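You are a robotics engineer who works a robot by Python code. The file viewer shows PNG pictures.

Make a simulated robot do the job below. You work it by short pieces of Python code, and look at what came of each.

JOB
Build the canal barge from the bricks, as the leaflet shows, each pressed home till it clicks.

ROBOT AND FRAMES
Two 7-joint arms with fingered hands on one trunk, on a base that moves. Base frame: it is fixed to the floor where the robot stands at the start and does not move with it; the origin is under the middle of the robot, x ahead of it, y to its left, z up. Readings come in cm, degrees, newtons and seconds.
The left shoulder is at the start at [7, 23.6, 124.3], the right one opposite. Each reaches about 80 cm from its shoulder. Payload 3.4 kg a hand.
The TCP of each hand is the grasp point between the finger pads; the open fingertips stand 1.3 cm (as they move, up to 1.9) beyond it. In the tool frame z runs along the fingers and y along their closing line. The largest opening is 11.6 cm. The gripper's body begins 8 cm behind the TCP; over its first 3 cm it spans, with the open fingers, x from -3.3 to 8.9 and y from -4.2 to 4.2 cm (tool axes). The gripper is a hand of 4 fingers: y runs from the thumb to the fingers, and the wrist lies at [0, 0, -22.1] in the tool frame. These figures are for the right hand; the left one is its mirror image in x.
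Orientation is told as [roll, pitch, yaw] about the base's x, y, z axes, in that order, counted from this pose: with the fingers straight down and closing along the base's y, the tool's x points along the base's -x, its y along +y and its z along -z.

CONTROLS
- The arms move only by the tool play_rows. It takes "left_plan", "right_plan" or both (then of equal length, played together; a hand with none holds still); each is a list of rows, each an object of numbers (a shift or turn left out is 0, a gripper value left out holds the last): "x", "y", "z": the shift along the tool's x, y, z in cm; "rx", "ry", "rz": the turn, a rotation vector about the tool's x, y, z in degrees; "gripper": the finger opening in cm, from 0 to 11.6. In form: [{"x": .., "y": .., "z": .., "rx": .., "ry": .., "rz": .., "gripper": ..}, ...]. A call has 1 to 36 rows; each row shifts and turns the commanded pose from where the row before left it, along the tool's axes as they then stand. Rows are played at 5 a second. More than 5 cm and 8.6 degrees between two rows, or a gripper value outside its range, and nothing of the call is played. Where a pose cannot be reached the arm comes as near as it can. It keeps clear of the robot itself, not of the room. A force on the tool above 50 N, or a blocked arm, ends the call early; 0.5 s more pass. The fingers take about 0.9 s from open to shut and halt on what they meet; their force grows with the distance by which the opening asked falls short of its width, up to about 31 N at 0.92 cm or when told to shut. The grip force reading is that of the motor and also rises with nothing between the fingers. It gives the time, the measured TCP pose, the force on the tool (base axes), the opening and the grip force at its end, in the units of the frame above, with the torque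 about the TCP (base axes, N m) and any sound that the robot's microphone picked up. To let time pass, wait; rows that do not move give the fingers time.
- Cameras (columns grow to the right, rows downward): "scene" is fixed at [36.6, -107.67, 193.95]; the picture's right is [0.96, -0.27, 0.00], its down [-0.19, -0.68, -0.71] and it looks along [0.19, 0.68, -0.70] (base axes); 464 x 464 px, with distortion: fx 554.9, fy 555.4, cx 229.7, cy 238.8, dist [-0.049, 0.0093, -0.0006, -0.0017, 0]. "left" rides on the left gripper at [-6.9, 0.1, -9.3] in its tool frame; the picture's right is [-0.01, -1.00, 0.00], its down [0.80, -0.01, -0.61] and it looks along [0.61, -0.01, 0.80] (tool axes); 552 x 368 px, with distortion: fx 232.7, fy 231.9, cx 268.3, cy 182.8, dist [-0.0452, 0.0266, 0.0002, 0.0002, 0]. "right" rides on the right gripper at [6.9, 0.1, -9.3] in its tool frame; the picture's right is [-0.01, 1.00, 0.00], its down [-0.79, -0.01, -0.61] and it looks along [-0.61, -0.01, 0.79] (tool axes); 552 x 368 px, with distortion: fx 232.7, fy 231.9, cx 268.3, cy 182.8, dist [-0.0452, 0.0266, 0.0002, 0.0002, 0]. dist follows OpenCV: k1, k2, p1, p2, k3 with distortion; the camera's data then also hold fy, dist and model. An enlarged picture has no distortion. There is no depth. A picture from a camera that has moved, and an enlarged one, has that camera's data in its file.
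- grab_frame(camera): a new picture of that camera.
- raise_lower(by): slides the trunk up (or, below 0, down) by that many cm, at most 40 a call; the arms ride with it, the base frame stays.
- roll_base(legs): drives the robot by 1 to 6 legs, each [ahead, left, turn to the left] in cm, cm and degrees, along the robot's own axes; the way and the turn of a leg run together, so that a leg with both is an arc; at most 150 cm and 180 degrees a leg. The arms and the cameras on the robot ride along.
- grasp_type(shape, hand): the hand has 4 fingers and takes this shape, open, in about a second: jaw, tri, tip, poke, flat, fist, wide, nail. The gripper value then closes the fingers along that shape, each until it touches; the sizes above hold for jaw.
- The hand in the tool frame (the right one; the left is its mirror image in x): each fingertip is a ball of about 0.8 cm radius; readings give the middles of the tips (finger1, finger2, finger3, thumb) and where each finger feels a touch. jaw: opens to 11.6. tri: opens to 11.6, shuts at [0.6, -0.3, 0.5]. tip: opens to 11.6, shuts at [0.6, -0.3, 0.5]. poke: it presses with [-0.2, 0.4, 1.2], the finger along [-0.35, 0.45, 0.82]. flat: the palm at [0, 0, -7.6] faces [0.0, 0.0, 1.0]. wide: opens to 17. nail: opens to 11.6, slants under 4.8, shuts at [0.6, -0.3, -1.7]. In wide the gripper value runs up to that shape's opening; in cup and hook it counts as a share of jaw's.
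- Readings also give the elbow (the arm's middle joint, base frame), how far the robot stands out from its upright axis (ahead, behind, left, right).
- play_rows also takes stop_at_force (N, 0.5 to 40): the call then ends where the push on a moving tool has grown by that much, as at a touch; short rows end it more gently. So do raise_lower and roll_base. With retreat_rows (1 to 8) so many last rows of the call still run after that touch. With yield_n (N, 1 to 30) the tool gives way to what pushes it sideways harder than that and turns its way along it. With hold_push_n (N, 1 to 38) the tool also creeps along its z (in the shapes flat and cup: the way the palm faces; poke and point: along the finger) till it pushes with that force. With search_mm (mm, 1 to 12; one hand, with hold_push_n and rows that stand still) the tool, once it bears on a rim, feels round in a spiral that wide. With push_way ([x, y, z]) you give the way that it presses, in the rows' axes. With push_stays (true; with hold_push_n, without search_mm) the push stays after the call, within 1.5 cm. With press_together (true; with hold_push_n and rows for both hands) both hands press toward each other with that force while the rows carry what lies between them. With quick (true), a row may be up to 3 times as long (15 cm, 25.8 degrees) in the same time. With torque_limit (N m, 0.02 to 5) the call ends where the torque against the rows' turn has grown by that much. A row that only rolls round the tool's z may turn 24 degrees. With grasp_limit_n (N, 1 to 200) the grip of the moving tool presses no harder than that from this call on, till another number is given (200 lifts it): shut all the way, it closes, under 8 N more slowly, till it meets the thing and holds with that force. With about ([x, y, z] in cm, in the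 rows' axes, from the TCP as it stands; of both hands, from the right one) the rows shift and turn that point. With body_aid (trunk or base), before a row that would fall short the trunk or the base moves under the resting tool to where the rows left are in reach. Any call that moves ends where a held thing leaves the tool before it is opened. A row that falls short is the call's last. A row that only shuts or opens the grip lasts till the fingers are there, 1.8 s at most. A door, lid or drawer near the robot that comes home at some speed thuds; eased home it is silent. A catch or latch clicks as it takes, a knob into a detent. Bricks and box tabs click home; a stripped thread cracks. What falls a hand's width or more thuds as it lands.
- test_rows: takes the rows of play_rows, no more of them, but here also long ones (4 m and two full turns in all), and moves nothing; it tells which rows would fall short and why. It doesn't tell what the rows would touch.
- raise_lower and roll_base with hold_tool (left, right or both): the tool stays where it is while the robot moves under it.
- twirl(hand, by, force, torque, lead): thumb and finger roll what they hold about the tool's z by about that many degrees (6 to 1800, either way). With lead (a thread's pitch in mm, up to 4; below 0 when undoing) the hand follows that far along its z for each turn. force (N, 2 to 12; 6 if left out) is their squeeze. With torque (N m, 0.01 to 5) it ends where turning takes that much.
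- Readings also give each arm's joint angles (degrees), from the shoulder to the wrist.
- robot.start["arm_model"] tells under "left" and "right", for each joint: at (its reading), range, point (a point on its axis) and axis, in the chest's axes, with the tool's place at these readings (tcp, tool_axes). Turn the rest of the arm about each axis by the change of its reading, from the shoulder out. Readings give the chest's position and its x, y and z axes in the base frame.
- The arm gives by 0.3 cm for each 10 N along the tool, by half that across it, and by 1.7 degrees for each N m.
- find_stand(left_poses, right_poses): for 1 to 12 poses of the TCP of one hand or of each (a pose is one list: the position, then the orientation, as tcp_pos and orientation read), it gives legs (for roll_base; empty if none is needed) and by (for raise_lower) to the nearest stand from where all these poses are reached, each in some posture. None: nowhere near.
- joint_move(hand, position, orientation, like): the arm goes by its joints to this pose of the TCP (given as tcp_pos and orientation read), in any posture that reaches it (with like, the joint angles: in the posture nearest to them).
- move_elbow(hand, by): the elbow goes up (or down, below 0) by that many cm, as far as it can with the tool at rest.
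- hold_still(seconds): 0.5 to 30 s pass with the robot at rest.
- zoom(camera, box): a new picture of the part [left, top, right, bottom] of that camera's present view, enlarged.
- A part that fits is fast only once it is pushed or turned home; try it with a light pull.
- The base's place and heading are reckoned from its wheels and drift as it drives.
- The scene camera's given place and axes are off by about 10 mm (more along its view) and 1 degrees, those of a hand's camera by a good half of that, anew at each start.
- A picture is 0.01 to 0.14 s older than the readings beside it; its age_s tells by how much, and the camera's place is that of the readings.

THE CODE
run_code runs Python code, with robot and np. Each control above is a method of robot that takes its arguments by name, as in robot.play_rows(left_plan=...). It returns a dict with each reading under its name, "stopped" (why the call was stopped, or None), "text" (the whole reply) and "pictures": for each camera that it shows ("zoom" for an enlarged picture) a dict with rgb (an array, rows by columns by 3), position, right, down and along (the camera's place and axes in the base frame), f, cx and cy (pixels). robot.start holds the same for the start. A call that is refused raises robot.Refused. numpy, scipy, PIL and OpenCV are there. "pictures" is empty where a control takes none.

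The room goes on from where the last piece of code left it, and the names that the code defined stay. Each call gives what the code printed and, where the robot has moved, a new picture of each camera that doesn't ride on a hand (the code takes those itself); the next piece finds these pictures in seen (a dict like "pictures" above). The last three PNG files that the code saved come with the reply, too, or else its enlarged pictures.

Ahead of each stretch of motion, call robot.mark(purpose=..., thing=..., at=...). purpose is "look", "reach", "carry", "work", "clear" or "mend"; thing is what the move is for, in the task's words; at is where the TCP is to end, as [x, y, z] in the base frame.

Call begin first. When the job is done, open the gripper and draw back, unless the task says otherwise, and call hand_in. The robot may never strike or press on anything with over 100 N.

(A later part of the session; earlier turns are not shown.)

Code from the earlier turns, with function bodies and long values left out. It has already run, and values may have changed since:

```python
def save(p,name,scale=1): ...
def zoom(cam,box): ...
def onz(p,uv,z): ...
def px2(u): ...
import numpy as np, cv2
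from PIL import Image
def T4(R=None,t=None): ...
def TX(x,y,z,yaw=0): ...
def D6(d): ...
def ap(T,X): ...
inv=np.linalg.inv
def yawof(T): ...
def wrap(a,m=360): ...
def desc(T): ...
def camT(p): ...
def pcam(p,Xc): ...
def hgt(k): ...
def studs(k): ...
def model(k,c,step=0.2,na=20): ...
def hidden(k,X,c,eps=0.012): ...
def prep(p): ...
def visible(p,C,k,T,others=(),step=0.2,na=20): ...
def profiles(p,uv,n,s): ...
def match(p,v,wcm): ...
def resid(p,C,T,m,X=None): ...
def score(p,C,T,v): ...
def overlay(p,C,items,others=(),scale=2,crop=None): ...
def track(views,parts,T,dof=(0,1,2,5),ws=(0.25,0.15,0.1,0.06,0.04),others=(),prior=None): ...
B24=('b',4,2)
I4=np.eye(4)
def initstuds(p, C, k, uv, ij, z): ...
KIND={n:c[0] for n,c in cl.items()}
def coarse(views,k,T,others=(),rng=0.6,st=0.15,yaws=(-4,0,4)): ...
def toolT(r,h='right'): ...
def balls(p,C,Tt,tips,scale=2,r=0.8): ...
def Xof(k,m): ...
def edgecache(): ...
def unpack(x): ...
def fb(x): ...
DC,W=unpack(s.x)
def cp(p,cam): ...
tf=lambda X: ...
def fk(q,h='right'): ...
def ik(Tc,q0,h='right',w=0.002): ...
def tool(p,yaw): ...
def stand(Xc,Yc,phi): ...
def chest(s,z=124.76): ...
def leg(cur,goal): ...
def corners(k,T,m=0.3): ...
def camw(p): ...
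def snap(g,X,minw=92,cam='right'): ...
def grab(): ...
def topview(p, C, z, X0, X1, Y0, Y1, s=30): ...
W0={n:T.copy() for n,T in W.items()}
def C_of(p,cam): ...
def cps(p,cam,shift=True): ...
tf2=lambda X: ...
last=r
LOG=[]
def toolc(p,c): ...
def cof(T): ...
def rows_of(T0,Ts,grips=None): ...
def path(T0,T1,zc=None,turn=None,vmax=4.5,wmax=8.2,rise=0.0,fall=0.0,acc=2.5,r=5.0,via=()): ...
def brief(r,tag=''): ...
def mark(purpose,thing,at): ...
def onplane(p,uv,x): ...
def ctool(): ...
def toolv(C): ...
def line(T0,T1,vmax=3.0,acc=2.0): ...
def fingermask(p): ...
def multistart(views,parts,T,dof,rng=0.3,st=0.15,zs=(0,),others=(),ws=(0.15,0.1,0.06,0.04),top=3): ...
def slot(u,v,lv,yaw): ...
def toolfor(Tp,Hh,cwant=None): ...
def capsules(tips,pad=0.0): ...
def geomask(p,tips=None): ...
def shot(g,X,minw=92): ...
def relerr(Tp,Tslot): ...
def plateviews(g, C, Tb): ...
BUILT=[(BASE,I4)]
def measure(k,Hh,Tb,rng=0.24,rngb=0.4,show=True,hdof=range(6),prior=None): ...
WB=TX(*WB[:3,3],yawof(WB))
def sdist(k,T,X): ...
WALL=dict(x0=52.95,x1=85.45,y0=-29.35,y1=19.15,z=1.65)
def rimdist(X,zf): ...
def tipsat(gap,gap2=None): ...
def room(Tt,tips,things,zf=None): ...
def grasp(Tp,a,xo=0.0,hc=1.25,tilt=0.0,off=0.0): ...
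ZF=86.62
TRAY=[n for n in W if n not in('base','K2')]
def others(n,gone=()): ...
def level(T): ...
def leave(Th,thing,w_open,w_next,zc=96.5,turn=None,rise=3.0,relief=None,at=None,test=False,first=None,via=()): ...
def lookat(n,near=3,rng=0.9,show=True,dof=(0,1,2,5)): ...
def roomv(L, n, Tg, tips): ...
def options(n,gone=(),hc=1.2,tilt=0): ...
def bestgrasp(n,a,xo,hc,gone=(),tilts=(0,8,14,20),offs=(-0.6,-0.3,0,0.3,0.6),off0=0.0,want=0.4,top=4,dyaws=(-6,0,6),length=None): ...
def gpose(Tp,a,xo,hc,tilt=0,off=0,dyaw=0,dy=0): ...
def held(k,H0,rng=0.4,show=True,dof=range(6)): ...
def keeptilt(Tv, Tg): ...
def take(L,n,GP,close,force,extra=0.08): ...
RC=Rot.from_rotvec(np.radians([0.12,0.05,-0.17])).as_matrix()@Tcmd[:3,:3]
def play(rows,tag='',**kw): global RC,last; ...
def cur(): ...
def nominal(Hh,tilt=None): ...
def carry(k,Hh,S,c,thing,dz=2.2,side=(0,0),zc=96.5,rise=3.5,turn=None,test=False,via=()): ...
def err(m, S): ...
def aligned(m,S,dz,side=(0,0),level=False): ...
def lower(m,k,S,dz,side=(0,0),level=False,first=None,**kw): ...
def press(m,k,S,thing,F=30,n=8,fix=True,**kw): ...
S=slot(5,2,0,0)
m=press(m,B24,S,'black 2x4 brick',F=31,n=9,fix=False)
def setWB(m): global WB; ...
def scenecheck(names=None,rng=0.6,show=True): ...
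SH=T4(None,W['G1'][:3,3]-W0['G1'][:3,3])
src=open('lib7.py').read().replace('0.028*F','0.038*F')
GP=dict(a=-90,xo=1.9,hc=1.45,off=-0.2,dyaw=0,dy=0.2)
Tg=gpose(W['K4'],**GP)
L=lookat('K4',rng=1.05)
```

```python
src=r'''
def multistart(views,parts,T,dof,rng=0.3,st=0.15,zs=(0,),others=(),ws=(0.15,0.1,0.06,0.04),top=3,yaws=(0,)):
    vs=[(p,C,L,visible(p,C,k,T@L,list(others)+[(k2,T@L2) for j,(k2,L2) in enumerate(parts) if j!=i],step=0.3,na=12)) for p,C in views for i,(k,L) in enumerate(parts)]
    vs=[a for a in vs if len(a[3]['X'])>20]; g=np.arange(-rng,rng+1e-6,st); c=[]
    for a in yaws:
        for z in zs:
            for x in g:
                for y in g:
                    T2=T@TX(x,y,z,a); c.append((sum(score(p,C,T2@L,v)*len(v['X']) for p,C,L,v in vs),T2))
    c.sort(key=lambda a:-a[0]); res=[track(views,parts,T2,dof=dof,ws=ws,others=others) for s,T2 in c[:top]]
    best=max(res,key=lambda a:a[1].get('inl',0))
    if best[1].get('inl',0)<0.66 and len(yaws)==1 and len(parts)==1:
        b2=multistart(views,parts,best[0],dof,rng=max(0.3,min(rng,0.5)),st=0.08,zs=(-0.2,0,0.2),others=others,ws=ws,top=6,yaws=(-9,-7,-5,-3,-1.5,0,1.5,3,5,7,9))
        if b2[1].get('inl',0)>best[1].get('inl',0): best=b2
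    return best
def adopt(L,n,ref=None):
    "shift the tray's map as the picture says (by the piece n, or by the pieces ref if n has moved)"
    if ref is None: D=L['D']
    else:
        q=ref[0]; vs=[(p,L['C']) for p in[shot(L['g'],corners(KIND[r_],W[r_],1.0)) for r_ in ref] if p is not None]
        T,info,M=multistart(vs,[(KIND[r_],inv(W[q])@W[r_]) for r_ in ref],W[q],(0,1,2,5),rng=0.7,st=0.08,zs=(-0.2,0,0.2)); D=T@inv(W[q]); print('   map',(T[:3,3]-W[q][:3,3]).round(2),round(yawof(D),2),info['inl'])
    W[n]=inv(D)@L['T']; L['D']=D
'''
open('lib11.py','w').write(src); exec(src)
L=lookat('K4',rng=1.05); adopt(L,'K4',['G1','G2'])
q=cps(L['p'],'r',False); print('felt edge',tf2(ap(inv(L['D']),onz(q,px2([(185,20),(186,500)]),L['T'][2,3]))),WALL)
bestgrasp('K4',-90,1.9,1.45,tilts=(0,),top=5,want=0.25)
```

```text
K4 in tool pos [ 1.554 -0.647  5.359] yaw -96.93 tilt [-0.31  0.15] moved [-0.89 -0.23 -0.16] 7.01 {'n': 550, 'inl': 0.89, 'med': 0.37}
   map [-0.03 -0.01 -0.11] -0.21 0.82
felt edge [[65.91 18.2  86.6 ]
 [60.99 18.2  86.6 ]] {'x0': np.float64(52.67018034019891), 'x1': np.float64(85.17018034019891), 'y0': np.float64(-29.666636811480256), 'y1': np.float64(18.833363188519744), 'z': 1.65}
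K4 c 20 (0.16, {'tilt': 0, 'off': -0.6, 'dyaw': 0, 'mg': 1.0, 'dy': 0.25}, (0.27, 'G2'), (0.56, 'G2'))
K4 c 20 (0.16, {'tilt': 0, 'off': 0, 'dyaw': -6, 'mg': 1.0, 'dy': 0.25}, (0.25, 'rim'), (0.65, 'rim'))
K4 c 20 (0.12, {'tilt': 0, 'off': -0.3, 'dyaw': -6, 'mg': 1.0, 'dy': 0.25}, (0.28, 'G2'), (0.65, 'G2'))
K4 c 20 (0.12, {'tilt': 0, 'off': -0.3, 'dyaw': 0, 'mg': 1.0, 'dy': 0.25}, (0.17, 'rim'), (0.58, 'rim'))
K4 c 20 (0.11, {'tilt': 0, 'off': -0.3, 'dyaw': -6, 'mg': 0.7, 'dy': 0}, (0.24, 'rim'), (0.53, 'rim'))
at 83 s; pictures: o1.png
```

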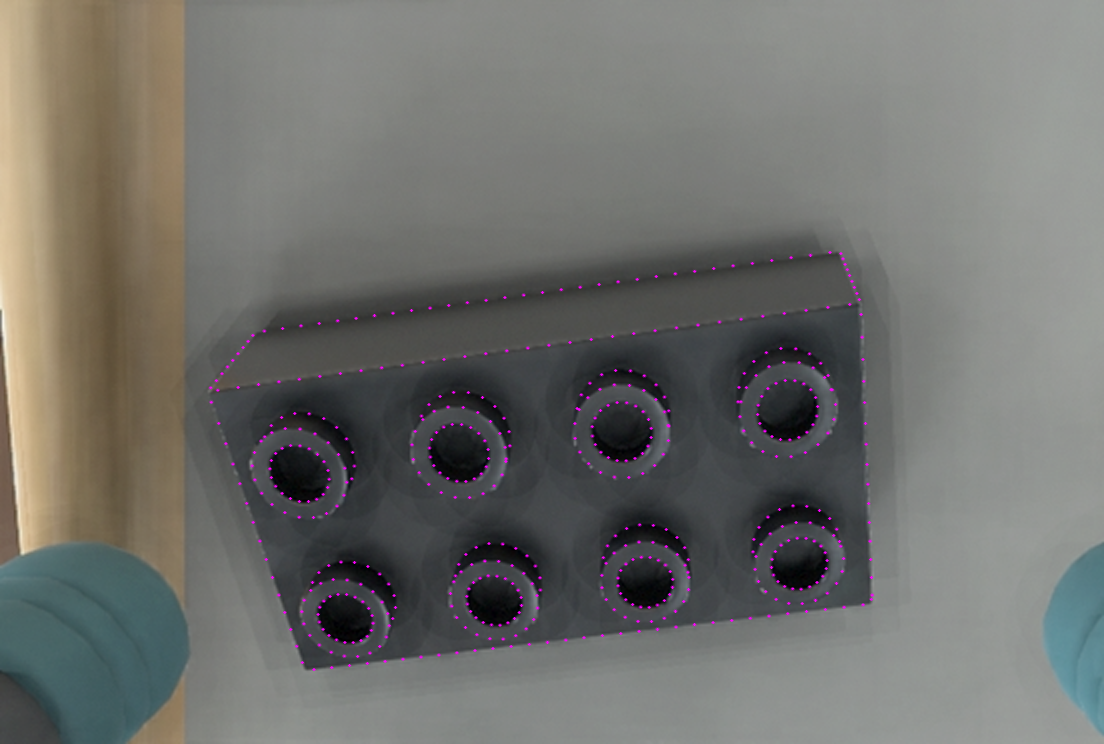

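```python
GP=dict(a=-90,xo=1.9,hc=1.4,off=-0.2,dyaw=-4,dy=0.25)
Tg=gpose(W['K4'],**GP); print(room(Tg,tipsat(7.25),others('K4'),ZF),room(Tg,tipsat(6.35,1),others('K4'),ZF))
Hh=take(L,'K4',GP,4.6,10)
```

```text
[(0.29, 'rim'), (0.38, 'G2')] [(0.64, 'rim'), (1.32, 'G2')]
take K4 t 85.5 stopped None | tcp [55.39, 28.85, 88.32] [-0.2, 0.0, -140.3] F [-0.4, 0.2, 1.6] Tq [-0.01, -0.04, -0.02] gap 4.67 grip 8.9 q [59, 30, -75, 88, -117, 88, -11]
     {"right joints allow a turn about the tool's z of": [210.0, -160.0]}
  held pos [2.058 0.147 1.684] yaw -88.31 tilt [-0.   -0.02] {'n': 481, 'inl': 0.85, 'med': 0.33} tips [[1.86, 3.49, 0.52], [-1.93, 2.23, 0.28], [-1.88, -2.32, 0.28], [1.87, -3.41, 0.34]]
at 85 s; pictures: scene, o1.png, h.png
```

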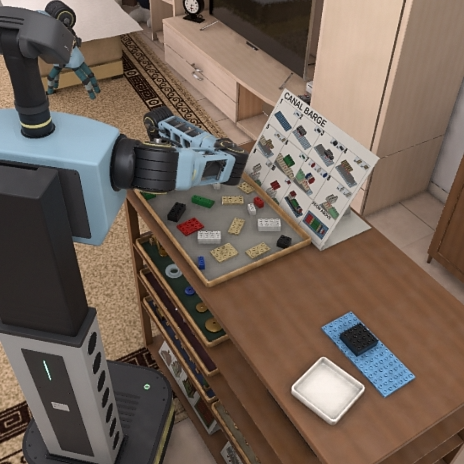

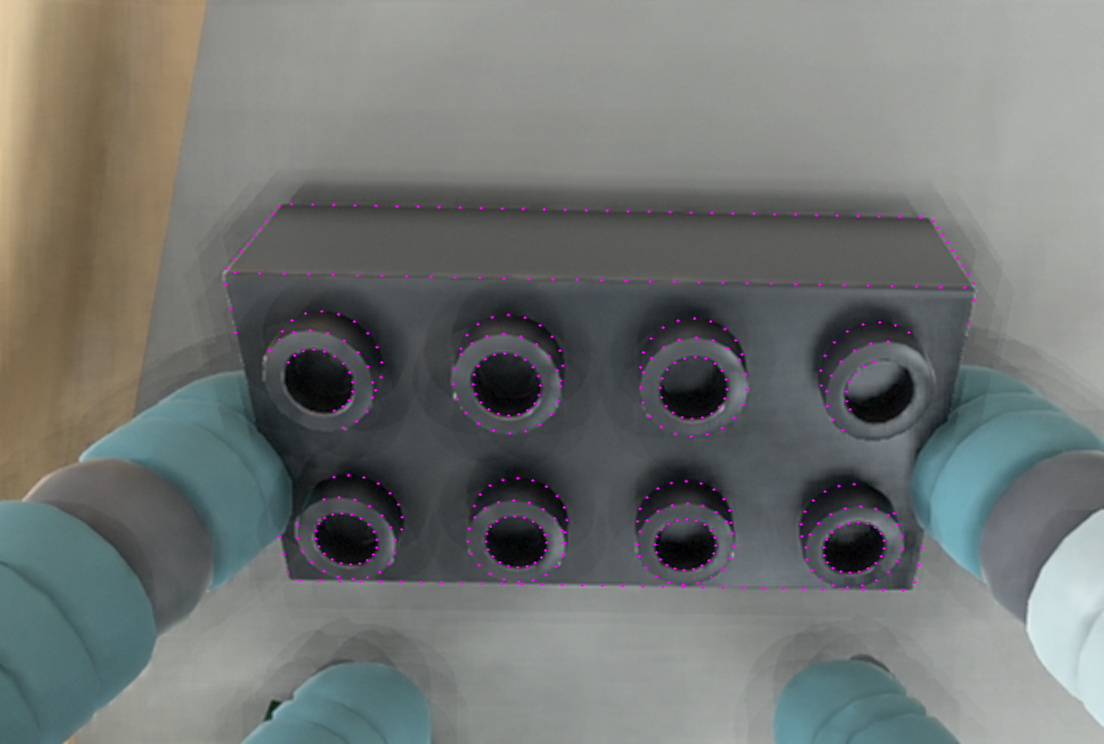

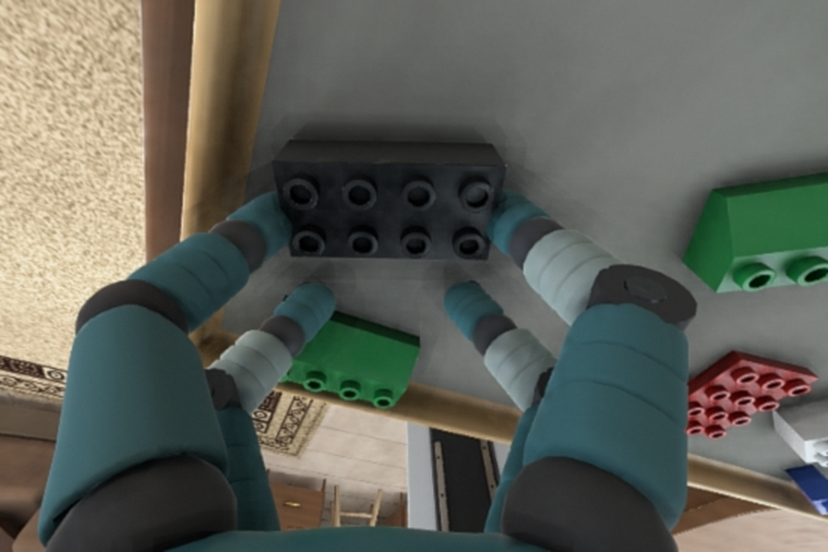

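```python
TRAY.remove('K4'); S=slot(2,3,0,90)
m=carry(B24,Hh,S,-90,'black 2x4 brick',dz=2.9,side=(-0.5,0))
def down(m,k,S,dz,side,first,grip=None,**kw):
    Tv=m['Tv']; T1=aligned(m,S,dz,side); via=[aligned(m,S,first[0],first[1])[:3,3]] if first else []
    Ts=path(Tv,T1,vmax=1.3,acc=1.5,via=via); rows=rows_of(Tv,Ts,None if grip is None else np.linspace(grip[0],grip[1],len(Ts)))
    r=play(rows,'lower',**kw)
    m=measure(k,m['Hh'],m['Tb']); print('  error',desc(err(m,S)),'tips',r['right_fingertips']); return m
if m['ok']: m=down(m,B24,S,0.45,(-0.1,0),(2.3,(-0.3,0)),grip=(3.5,1.0),grasp_limit_n=14)
```

```text
carry t 91.1 stopped None | tcp [86.29, -33.05, 91.14] [0.0, 0.3, 107.0] F [-0.2, -0.1, -0.2] Tq [0.01, -0.01, 0.0] gap 4.54 grip 1.2 q [59, 128, -107, 90, -66, 50, -4]
     {'right_touch': [[1.84, 3.41, 0.49], None, None, [1.83, -2.87, 0.57]], "right joints allow a turn about the tool's z of": [250.0, -170.0]}
  held pos [2.034 0.222 1.832] yaw -89.62 tilt [1.14 0.14] {'n': 488, 'inl': 0.9, 'med': 0.47} | plate pos [ 89.287 -44.032  86.1  ] yaw -73.81 tilt [-0.15  0.17] {'n': 1274, 'inl': 0.85, 'med': 0.44}
  error pos [-1.462 -0.011  2.649] yaw 0.43 tilt [1.06 0.07]
lower t 92.4 stopped None | tcp [87.01, -34.57, 89.05] [0.2, 0.0, 106.6] F [0.4, 0.3, 0.5] Tq [0.02, -0.02, 0.02] gap 3.93 grip 14.2 q [62, 125, -113, 84, -64, 48, -8]
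     {'right_touch': [[1.9, 3.35, 0.51], None, None, [1.9, -2.97, 0.5]], "right joints allow a turn about the tool's z of": [250.0, -160.0]}
  held pos [2.041 0.21  1.799] yaw -89.53 tilt [0.73 0.43] {'n': 469, 'inl': 0.8, 'med': 0.49} | plate pos [ 89.301 -44.219  86.053] yaw -74.00 tilt [-0.03 -0.08] {'n': 1222, 'inl': 0.79, 'med': 0.5}
  error pos [0.028 0.224 0.458] yaw 0.16 tilt [ 0.66 -0.11] tips [[1.83, 3.45, 0.46], [-1.88, 0.74, -0.03], [-1.92, -0.82, -0.16], [1.93, -3.15, 0.46]]
at 92 s; pictures: scene, o1.png
```

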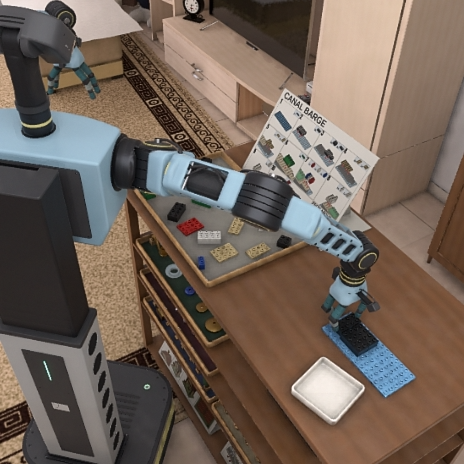

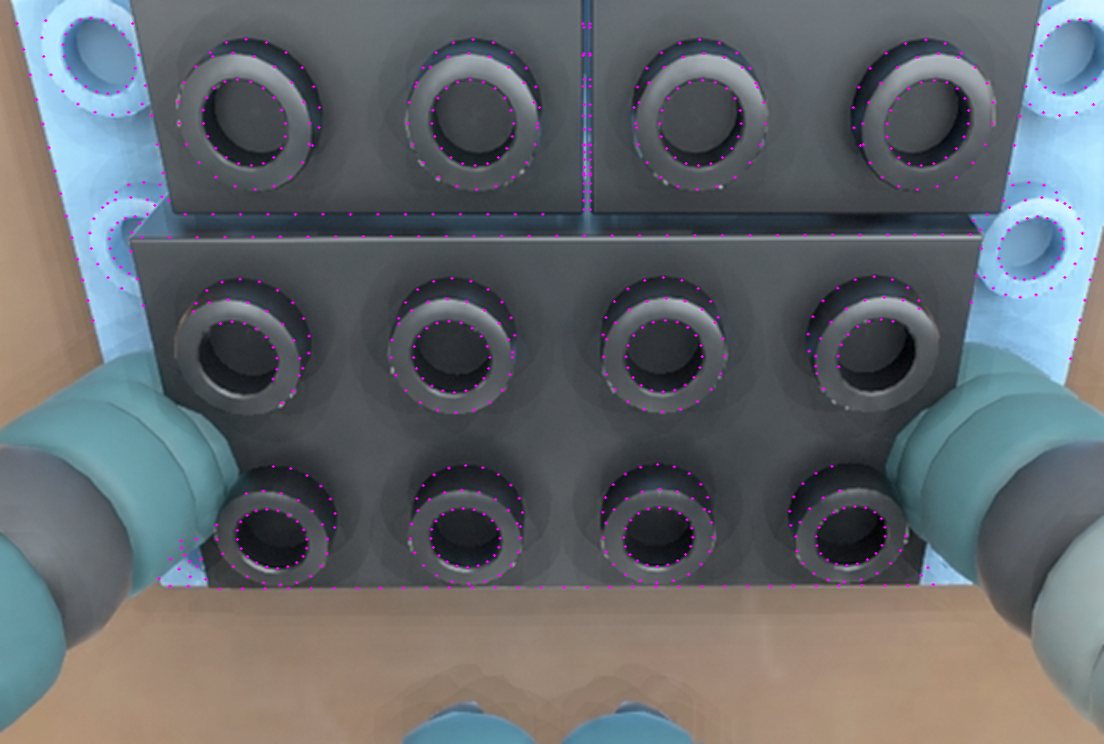

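```python
m=down(m,B24,S,0.30,(-0.02,0),(0.44,(-0.02,0.03)))
```

```text
lower t 93.1 stopped None | tcp [86.89, -34.57, 88.95] [0.1, 0.0, 106.6] F [0.2, 0.7, 2.7] Tq [-0.04, -0.01, 0.0] gap 3.93 grip 14.2 q [62, 125, -113, 84, -64, 48, -8]
     {'right_touch': [[1.91, 3.32, 0.5], None, None, [1.94, -2.95, 0.59]], "right joints allow a turn about the tool's z of": [250.0, -160.0]}
  held pos [2.06  0.212 1.778] yaw -89.70 tilt [-0.04  0.12] {'n': 467, 'inl': 0.8, 'med': 0.47} | plate pos [ 89.372 -44.233  86.12 ] yaw -73.64 tilt [-0.08 -0.07] {'n': 1168, 'inl': 0.84, 'med': 0.43}
  error pos [0.033 0.107 0.423] yaw 0.04 tilt [-0.02  0.17] tips [[1.83, 3.45, 0.46], [-1.88, 0.74, -0.03], [-1.92, -0.82, -0.16], [1.93, -3.15, 0.46]]
at 93 s; pictures: scene, o1.png
```

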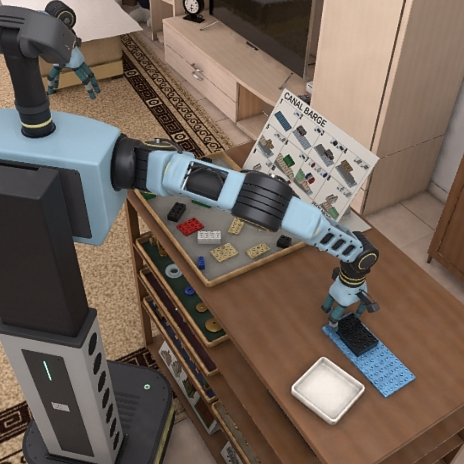

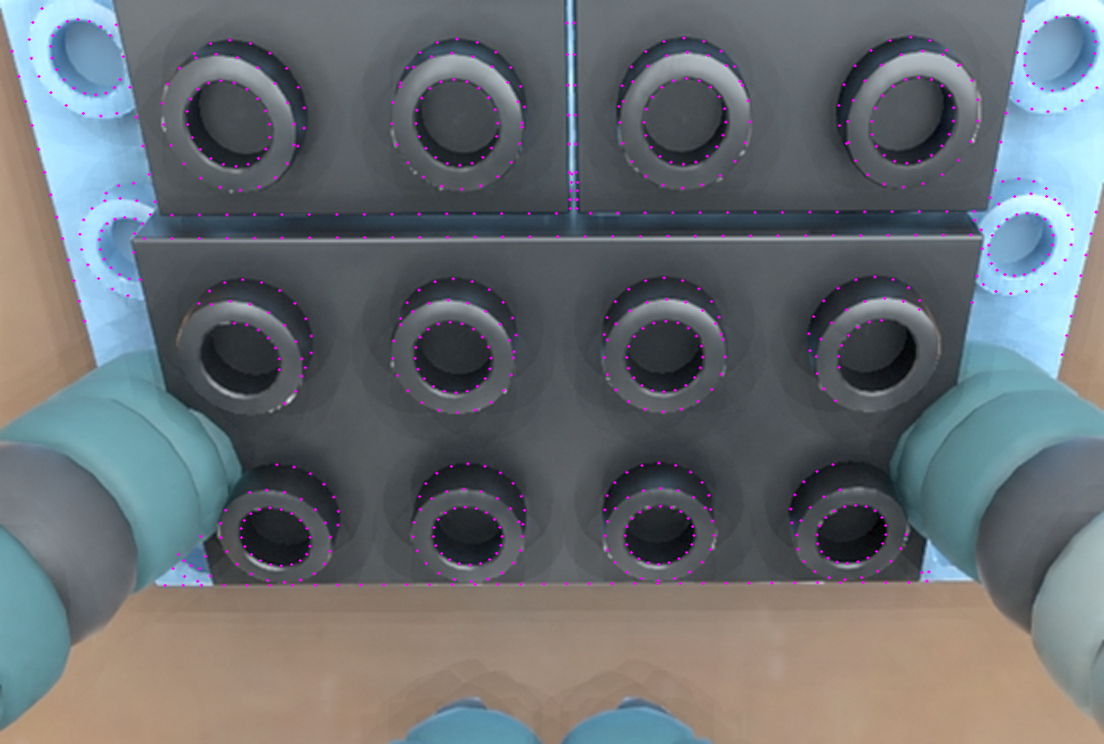

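```python
def nudge(m,k,S,lift=0.2,sink=0.3,gain=1.0):
    E=err(m,S); Rv=m['Tv'][:3,:3].T; d=Rv@m['Tb'][:3,:3]@np.array([-E[0,3],-E[1,3],0])*gain; u=Rv@np.array([0,0,1.])
    rw=lambda v:dict(x=float(v[0]),y=float(v[1]),z=float(v[2]))
    r=play([rw(u*lift+d*0.3),rw(d*0.7),rw(-u*sink*0.5),rw(-u*sink*0.5)],'nudge')
    m=measure(k,m['Hh'],m['Tb']); print('  error',desc(err(m,S))); return m
m=nudge(m,B24,S,lift=0.2,sink=0.25)
```

```text
nudge t 94.2 stopped None | tcp [86.77, -34.61, 88.94] [0.1, 0.0, 106.6] F [0.2, -0.1, 0.0] Tq [-0.01, -0.02, 0.01] gap 3.93 grip 14.2 q [62, 125, -113, 84, -64, 48, -8]
     {'right_touch': [[1.96, 3.41, 0.54], None, None, [1.86, -2.9, 0.52]], "right joints allow a turn about the tool's z of": [250.0, -160.0]}
  held pos [2.041 0.209 1.797] yaw -89.65 tilt [0.58 0.38] {'n': 468, 'inl': 0.81, 'med': 0.48} | plate pos [ 89.359 -44.208  85.927] yaw -73.68 tilt [-0.14 -0.11] {'n': 1124, 'inl': 0.84, 'med': 0.41}
  error pos [ 0.036 -0.056  0.425] yaw -0.06 tilt [ 0.6  -0.04]
at 94 s; pictures: scene, o1.png
```

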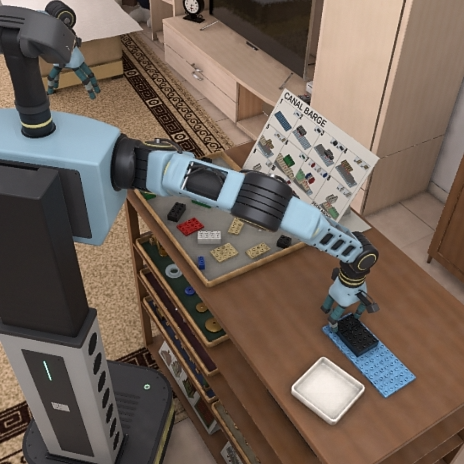

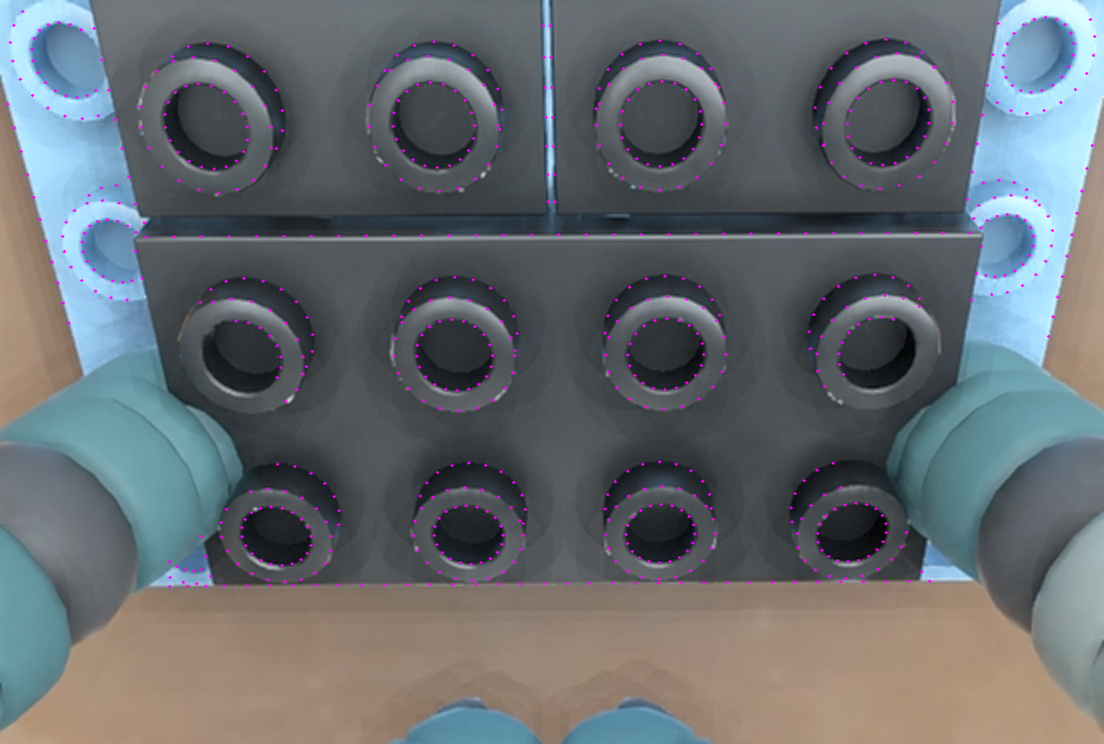

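```python
def press(m,k,S,thing,F=30,n=8,fix=0.6,grip=None,**kw):
    E=err(m,S); d=m['Tv'][:3,:3].T@m['Tb'][:3,:3]@np.array([-E[0,3],-E[1,3],0])*fix; w=m['Tv'][:3,:3].T@np.array([0,0,-1.])
    rows=[dict(x=float(d[0]),y=float(d[1]),z=float(d[2]))]+[{'z':0} for i in range(n)]
    if grip is not None: rows[0]['gripper']=grip
    mark('work',thing,m['Tv'][:3,3]-[0,0,E[2,3]])
    if w[2]<0.999: kw['push_way']=[float(v) for v in w]
    r=play(rows,'press',hold_push_n=F,**kw)
    m=measure(k,TX(0,0,-0.15)@m['Hh'],m['Tb'],rng=0.32); print('  error',desc(err(m,S)),'tips',r['right_fingertips']); m['click']='click' in str(r.get('heard','')); return m
m=press(m,B24,S,'black 2x4 brick',F=31,n=9,grip=0.0,grasp_limit_n=20)
```

```text
press t 97.4 stopped None | tcp [86.76, -34.48, 88.29] [0.3, 1.1, 106.6] F [-1.3, 5.5, 28.9] Tq [-0.62, 0.12, -0.01] gap 4.01 grip 19.7 q [62, 123, -114, 82, -63, 47, -8]
     {'right_mean force': [-0.87, 4.55, 29.81], 'right_touch': [[1.85, 3.5, 0.59], None, None, [1.86, -2.9, 0.45]], "right joints allow a turn about the tool's z of": [240.0, -160.0]}
  held pos [2.118 0.271 1.474] yaw -89.80 tilt [-4.58  0.57] {'n': 451, 'inl': 0.82, 'med': 0.43} | plate pos [ 89.272 -44.283  86.021] yaw -73.59 tilt [-0.11 -0.12] {'n': 1304, 'inl': 0.84, 'med': 0.38}
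  error pos [0.014 0.001 0.162] yaw -0.03 tilt [-5.66 -0.04] tips [[1.89, 3.58, 0.35], [-1.83, 0.57, -0.27], [-1.9, -0.62, -0.21], [1.89, -3.07, 0.42]]
at 97 s; pictures: scene, o1.png
```

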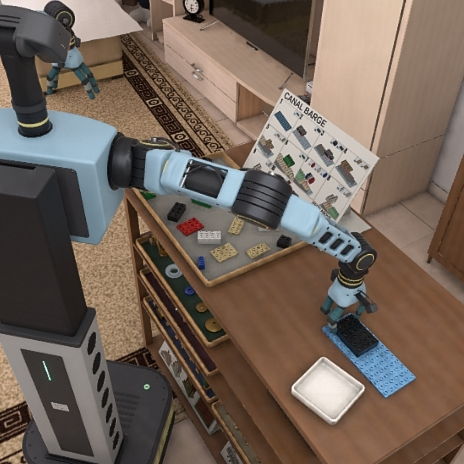

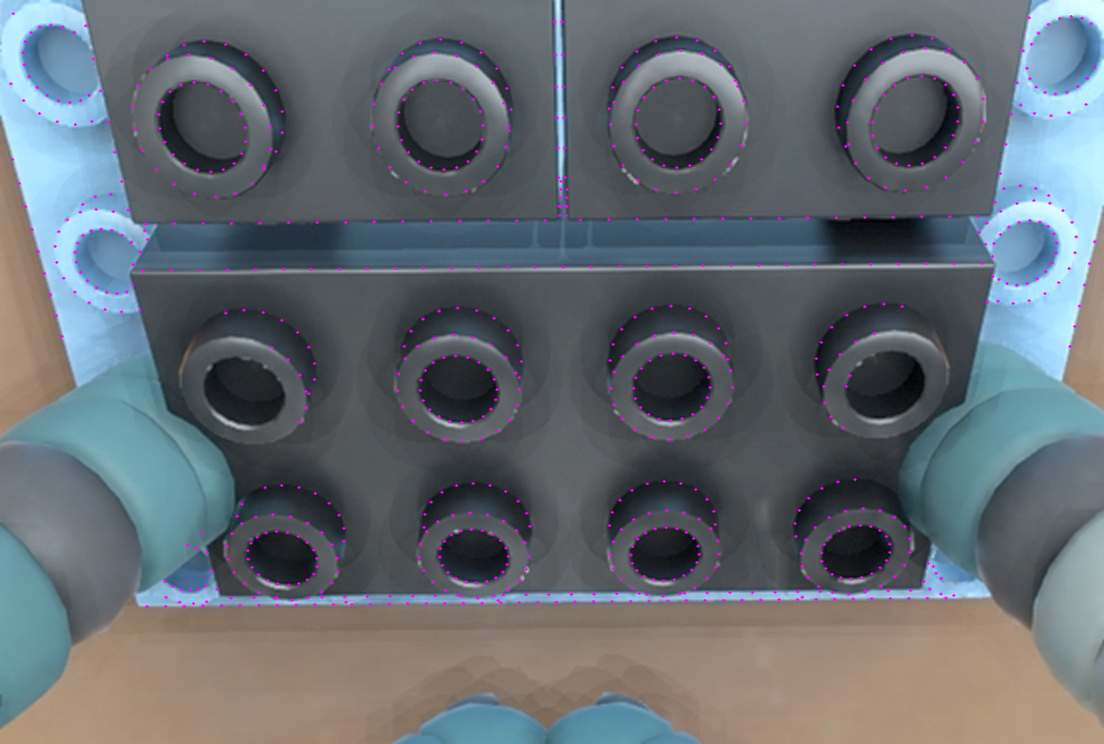

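```python
m=press(m,B24,S,'black 2x4 brick',F=38,n=5,fix=0)
```

```text
press t 98.8 stopped None | tcp [86.75, -34.49, 88.24] [0.4, 1.4, 106.4] F [0.9, 5.6, 36.8] Tq [-0.74, 0.2, 0.0] gap 4.01 grip 20.3 q [62, 122, -115, 82, -63, 47, -8]
     {'right_mean force': [-0.28, 4.66, 35.42], 'right_touch': [[1.71, 3.6, 0.77], None, None, [1.82, -3.07, 0.36]], "right joints allow a turn about the tool's z of": [240.0, -160.0]}
  held pos [2.123 0.26  1.443] yaw -89.87 tilt [-4.31  0.54] {'n': 451, 'inl': 0.82, 'med': 0.41} | plate pos [ 89.368 -44.351  86.092] yaw -73.57 tilt [-0.14  0.01] {'n': 1255, 'inl': 0.81, 'med': 0.4}
  error pos [0.025 0.    0.163] yaw 0.02 tilt [-5.61  0.02] tips [[1.89, 3.58, 0.35], [-1.83, 0.57, -0.27], [-1.9, -0.62, -0.21], [1.98, -3.1, 0.29]]
at 99 s; pictures: scene, o1.png
```

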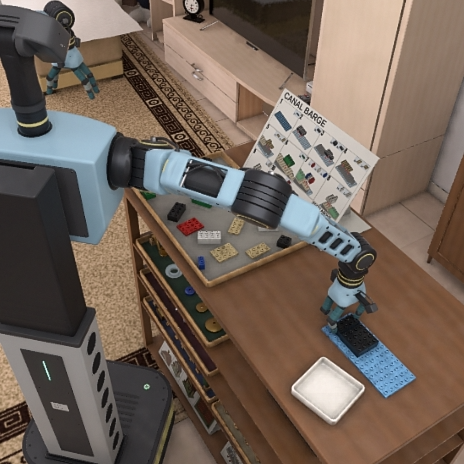

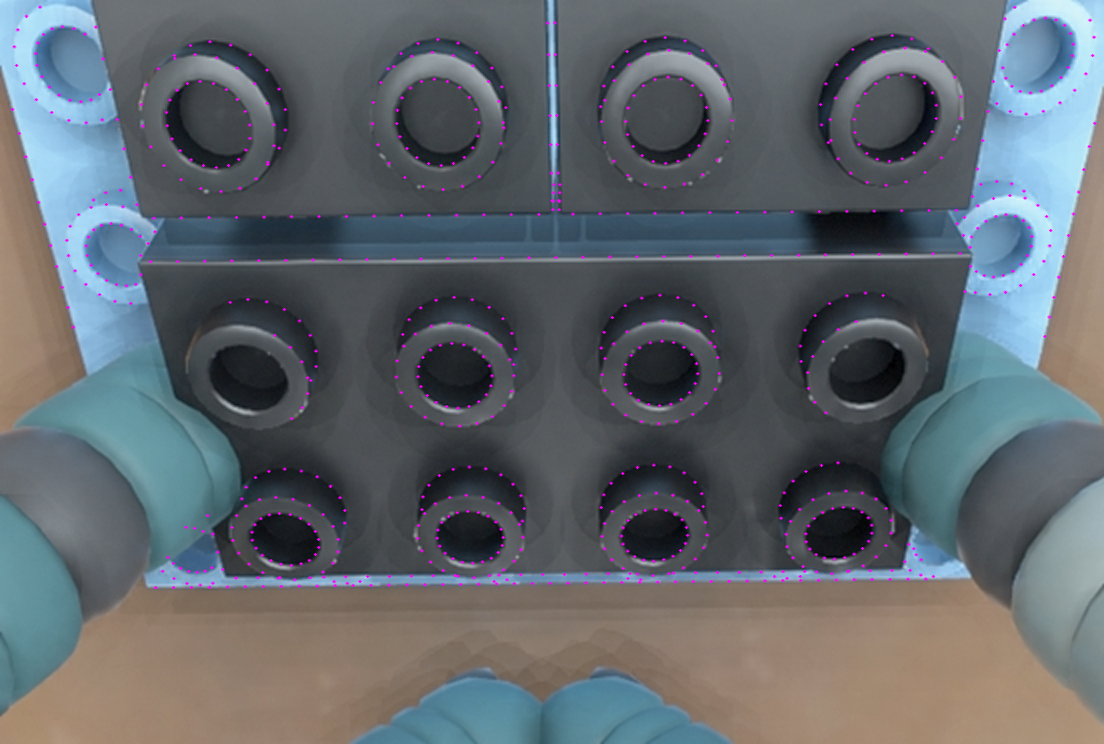

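```python
src=r'''
def rw(v,**k): return dict(x=float(v[0]),y=float(v[1]),z=float(v[2]),**k)
def overtop(m,k,S,at,xo,gap,w_open,thing,clear=0.45,purpose='work',relief=None):
    "let go, rise, and bring the tips (those at tool x=xo) over the point at (x, y in the plate's axes, from the piece's middle)"
    F=last['right_contact_force'][2]; Tv=m['Tv']; R=RC.T
    goal=ap(m['Tb']@T4(None,S[:3,3]),[at[0],at[1],max(err(m,S)[2,3],0)+hgt(k)+0.41+0.8+clear])
    d=goal-ap(Tv,[xo,0.07,0.43]); up=0.038*F if relief is None else relief
    rows=([rw(R@[0,0,up])] if up>0.05 else [])+[{'gripper':w_open}]
    n=max(2,int(np.ceil(d[2]/1.1))); rows+=[rw(R@[0,0,d[2]/n]) for i in range(n)]
    rows+=[rw(R@[d[0]/2,d[1]/2,0],gripper=(gap+w_open)/2),rw(R@[d[0]/2,d[1]/2,0],gripper=gap)]
    mark(purpose,thing,Tv[:3,3]+d-[0,0,clear+0.4]); r=play(rows,'over top')
    H0=inv(T4(None,d)@Tv)@m['Tk']
    m=measure(k,H0,m['Tb'],rng=0.48); print('  error',desc(err(m,S)),'tips',r['right_fingertips'])
    print('  tips over',ap(inv(m['Tb']@T4(None,S[:3,3]))@m['Tv'],[[t[0],t[1]+0.07,t[2]] for t in r['right_fingertips']]).round(2).tolist()); return m
def toppress(m,k,S,at,xo,thing,F=28,n=8,**kw):
    Tv=m['Tv']; goal=ap(m['Tb']@T4(None,S[:3,3]),[at[0],at[1],0]); d=goal-ap(Tv,[xo,0.07,0.43]); d[2]=0; w=RC.T@np.array([0,0,-1.])
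    if w[2]<0.999: kw['push_way']=[float(v) for v in w]
    mark('work',thing,Tv[:3,3]+d-[0,0,1.0]); r=play([rw(RC.T@d)]+[{'z':0}]*n,'top press',hold_push_n=F,**kw)
    m=measure(k,inv(T4(None,np.array(r['right_tcp_pos'])-np.array(LOG[-2][3]['right_tcp_pos']))@Tv)@m['Tb']@S,m['Tb'],rng=0.4); print('  error',desc(err(m,S)),'tips',r['right_fingertips']); m['click']='click' in str(r.get('heard','')); return m
'''
open('lib12.py','w').write(src); exec(src)
m=overtop(m,B24,S,(0.65,0),1.9,1.6,7.0,'black 2x4 brick',purpose='mend')
```

```text
over top t 101.8 stopped None | tcp [86.84, -35.48, 90.78] [0.1, -0.1, 106.6] F [-0.4, -0.3, 0.4] Tq [0.01, -0.03, -0.01] gap 2.09 grip 8.5 q [60, 127, -110, 84, -62, 50, -10]
     {"right joints allow a turn about the tool's z of": [250.0, -160.0]}
  held pos [1.477 0.052 3.942] yaw -89.84 tilt [-5.43  0.18] {'n': 324, 'inl': 0.76, 'med': 0.44} | plate pos [ 89.474 -44.519  85.988] yaw -73.66 tilt [-0.12 -0.02] {'n': 1367, 'inl': 0.83, 'med': 0.38}
  error pos [ 0.008 -0.002  0.153] yaw 0.06 tilt [-5.31  0.09] tips [[1.88, 1.65, 0.41], [-1.95, 1.69, 0.37], [-1.9, -1.77, 0.45], [1.87, -1.74, 0.39]]
  tips over [[0.4, -1.65, 3.65], [-3.43, -1.7, 3.7], [-3.39, 1.76, 3.6], [0.38, 1.74, 3.66]]
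at 102 s; pictures: scene, o1.png
```

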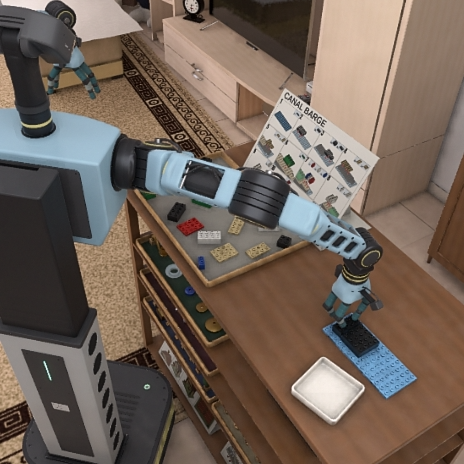

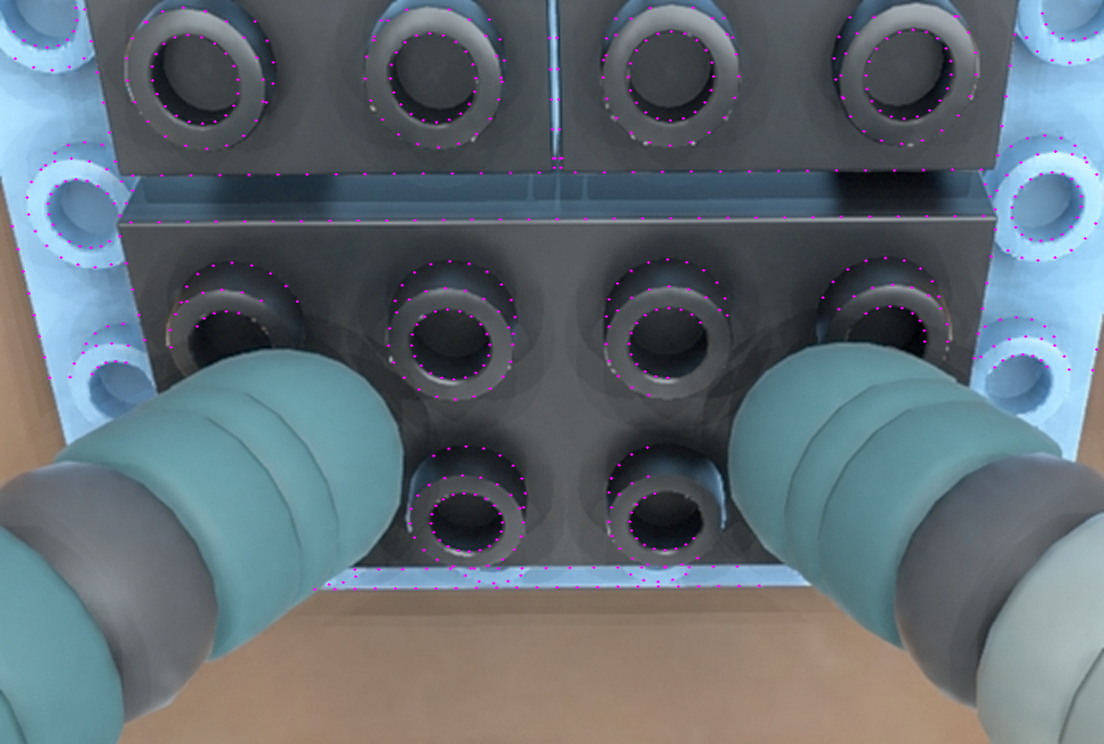

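```python
m=toppress(m,B24,S,(0.7,0),1.9,'black 2x4 brick',F=28,n=9)
```

```text
top press t 104.4 stopped None | tcp [86.79, -35.93, 90.13] [-0.7, 1.1, 106.3] F [-2.2, -0.7, 27.4] Tq [-0.42, -0.37, -0.04] gap 1.45 grip 0.0 q [60, 126, -112, 82, -62, 48, -10]
     {'right_mean force': [-0.25, -0.26, 23.02], 'right_touch': [[1.92, 1.77, 1.13], None, None, [1.9, -1.28, 1.15]], "right joints allow a turn about the tool's z of": [240.0, -160.0]}
  held pos [ 9.660e-01 -1.000e-03  3.357e+00] yaw -89.90 tilt [ 1.25 -0.83] {'n': 257, 'inl': 0.68, 'med': 0.38} | plate pos [ 89.499 -44.45   86.096] yaw -73.57 tilt [-0.12 -0.09] {'n': 1385, 'inl': 0.84, 'med': 0.38}
  error pos [ 0.009 -0.002  0.033] yaw -0.05 tilt [0.14 0.44] tips [[1.92, 1.43, 0.52], [-1.92, 1.59, 0.52], [-1.89, -1.58, 0.4], [1.92, -1.37, 0.36]]
at 104 s; pictures: scene, o1.png
```

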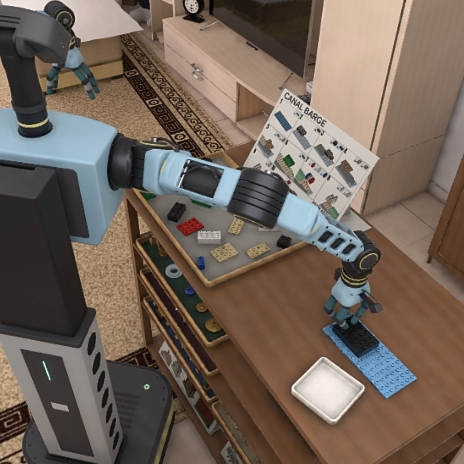

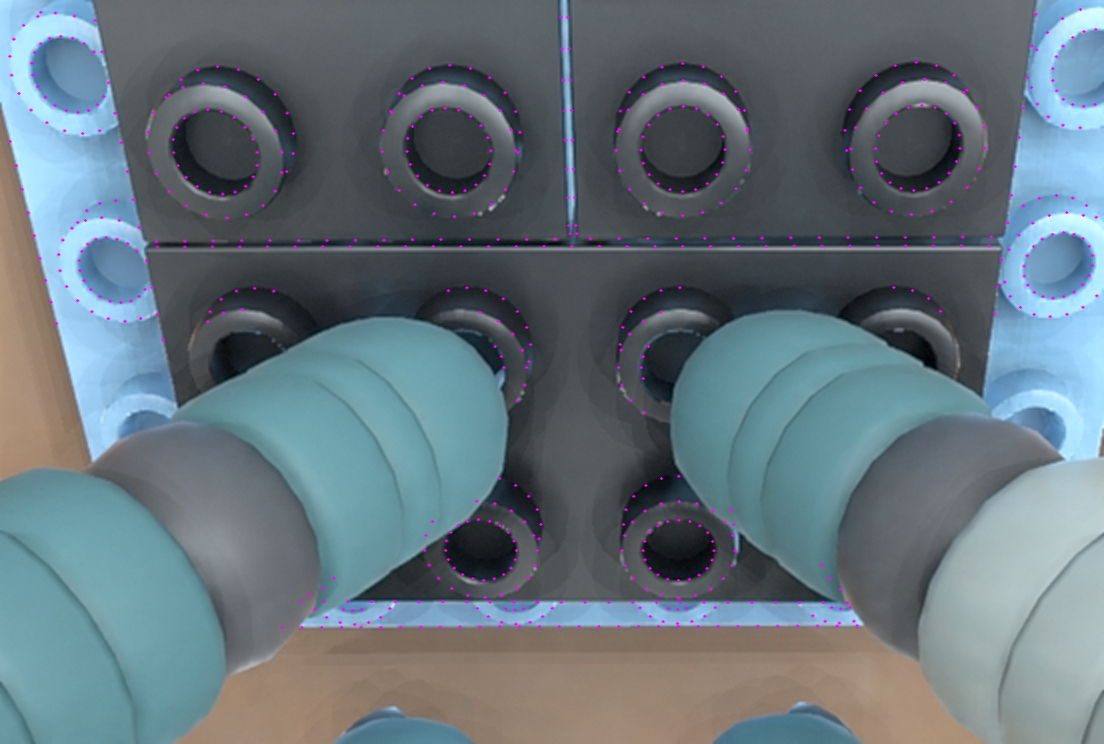

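```python
r=play([{'z':0}]*5,'top press',hold_push_n=36); print(r['text'].split('\n')[-3:])
m=measure(B24,m['Hh'],m['Tb'],rng=0.24); print('  error',desc(err(m,S)),'tips',r['right_fingertips'])
```

```text
top press t 106.0 stopped None | tcp [86.78, -36.01, 89.92] [-0.6, 1.3, 106.3] F [-6.2, -0.1, 33.5] Tq [-0.5, -0.46, -0.11] gap 1.55 grip 0.0 q [61, 125, -113, 82, -62, 48, -10]
     {'right_mean force': [-4.96, -0.67, 32.33], 'right_touch': [[1.93, 1.8, 0.98], None, None, [1.89, -2.17, 1.03]], "right joints allow a turn about the tool's z of": [240.0, -160.0], 'heard': 'click'}
['chest position: [22.55, -8.91, 125.57]', 'chest axes: [[0.4514, 0.8923, 0.0081], [-0.8923, 0.4514, 0.0032], [-0.0008, -0.0086, 1.0]]', 'heard: click']
  held pos [ 0.972 -0.117  3.249] yaw -90.04 tilt [ 1.51 -0.44] {'n': 282, 'inl': 0.66, 'med': 0.41} | plate pos [ 89.42  -44.484  86.042] yaw -73.58 tilt [-0.07 -0.15] {'n': 1632, 'inl': 0.84, 'med': 0.42}
  error pos [ 0.005  0.001 -0.002] yaw -0.01 tilt [0.14 0.02] tips [[1.82, 1.43, 0.5], [-1.92, 1.59, 0.52], [-1.89, -1.58, 0.4], [1.96, -1.64, 0.52]]
at 106 s; pictures: scene, o1.png
```

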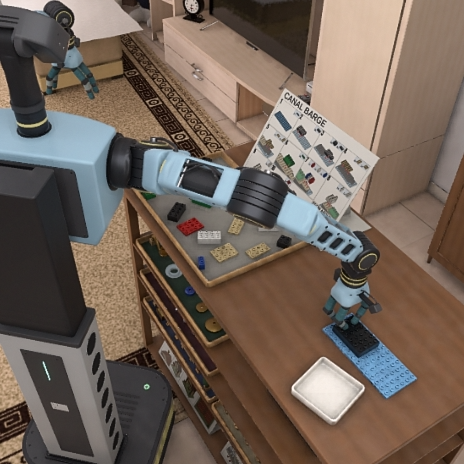

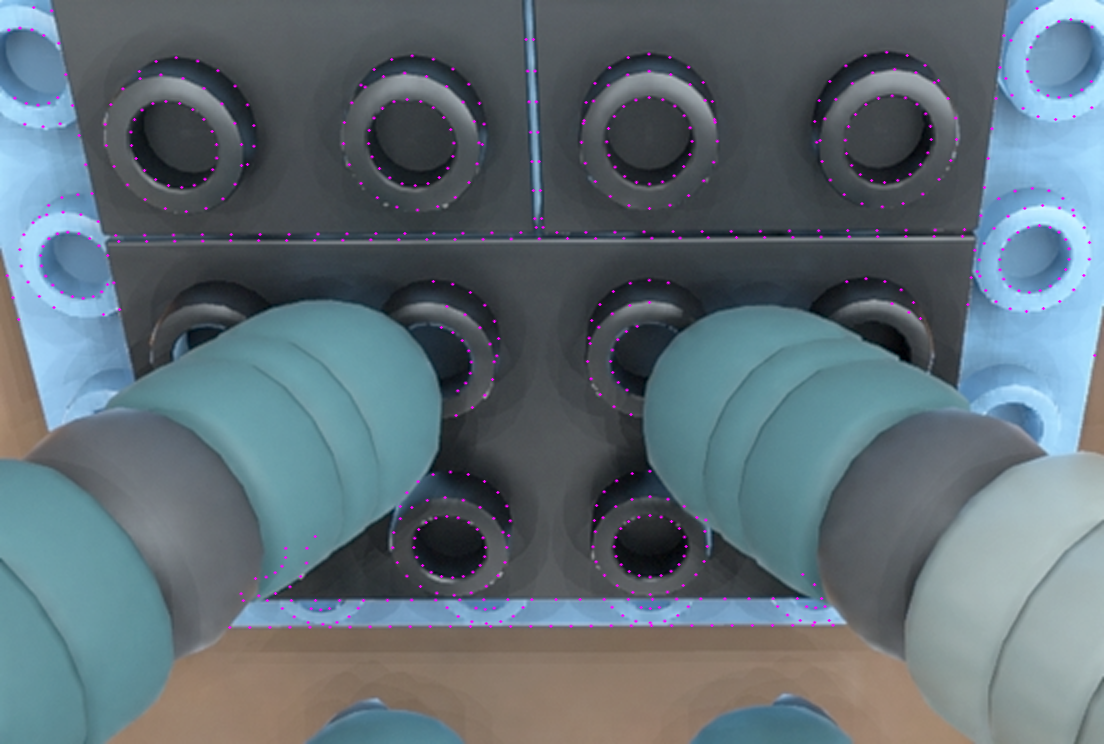

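```python
BUILT.append((B24,S)); setWB(m)
Tg=grasp(W['K1'],0,0,1.92+0.41+0.8); print(cof(Tg))
leave(T4(None,[0,0,2.0])@Tg,'black 2x4 brick',None,0.1,at=Tg[:3,3],zc=97)
L=lookat('K1',rng=0.9); save(L['g'],'h.png',1.5)
```

```text
31.27631682245095
to black 2x4 brick t 111.9 stopped None | tcp [69.46, 35.73, 91.74] [0.2, -0.1, -133.3] F [0.0, -0.9, 0.0] Tq [-0.03, -0.01, -0.02] gap 0.0 grip 19.9 q [68, 21, -68, 48, -114, 87, -50]
     {"right joints allow a turn about the tool's z of": [230.0, -120.0]}
   K1 in tool pos [-1.900e-02  4.000e-03  5.252e+00] yaw 0.11 tilt [-0.32  0.15] moved [-0.06  0.02 -0.17] -0.08 {'n': 328, 'inl': 0.78, 'med': 0.36}
at 112 s; pictures: scene, o1.png, h.png
```

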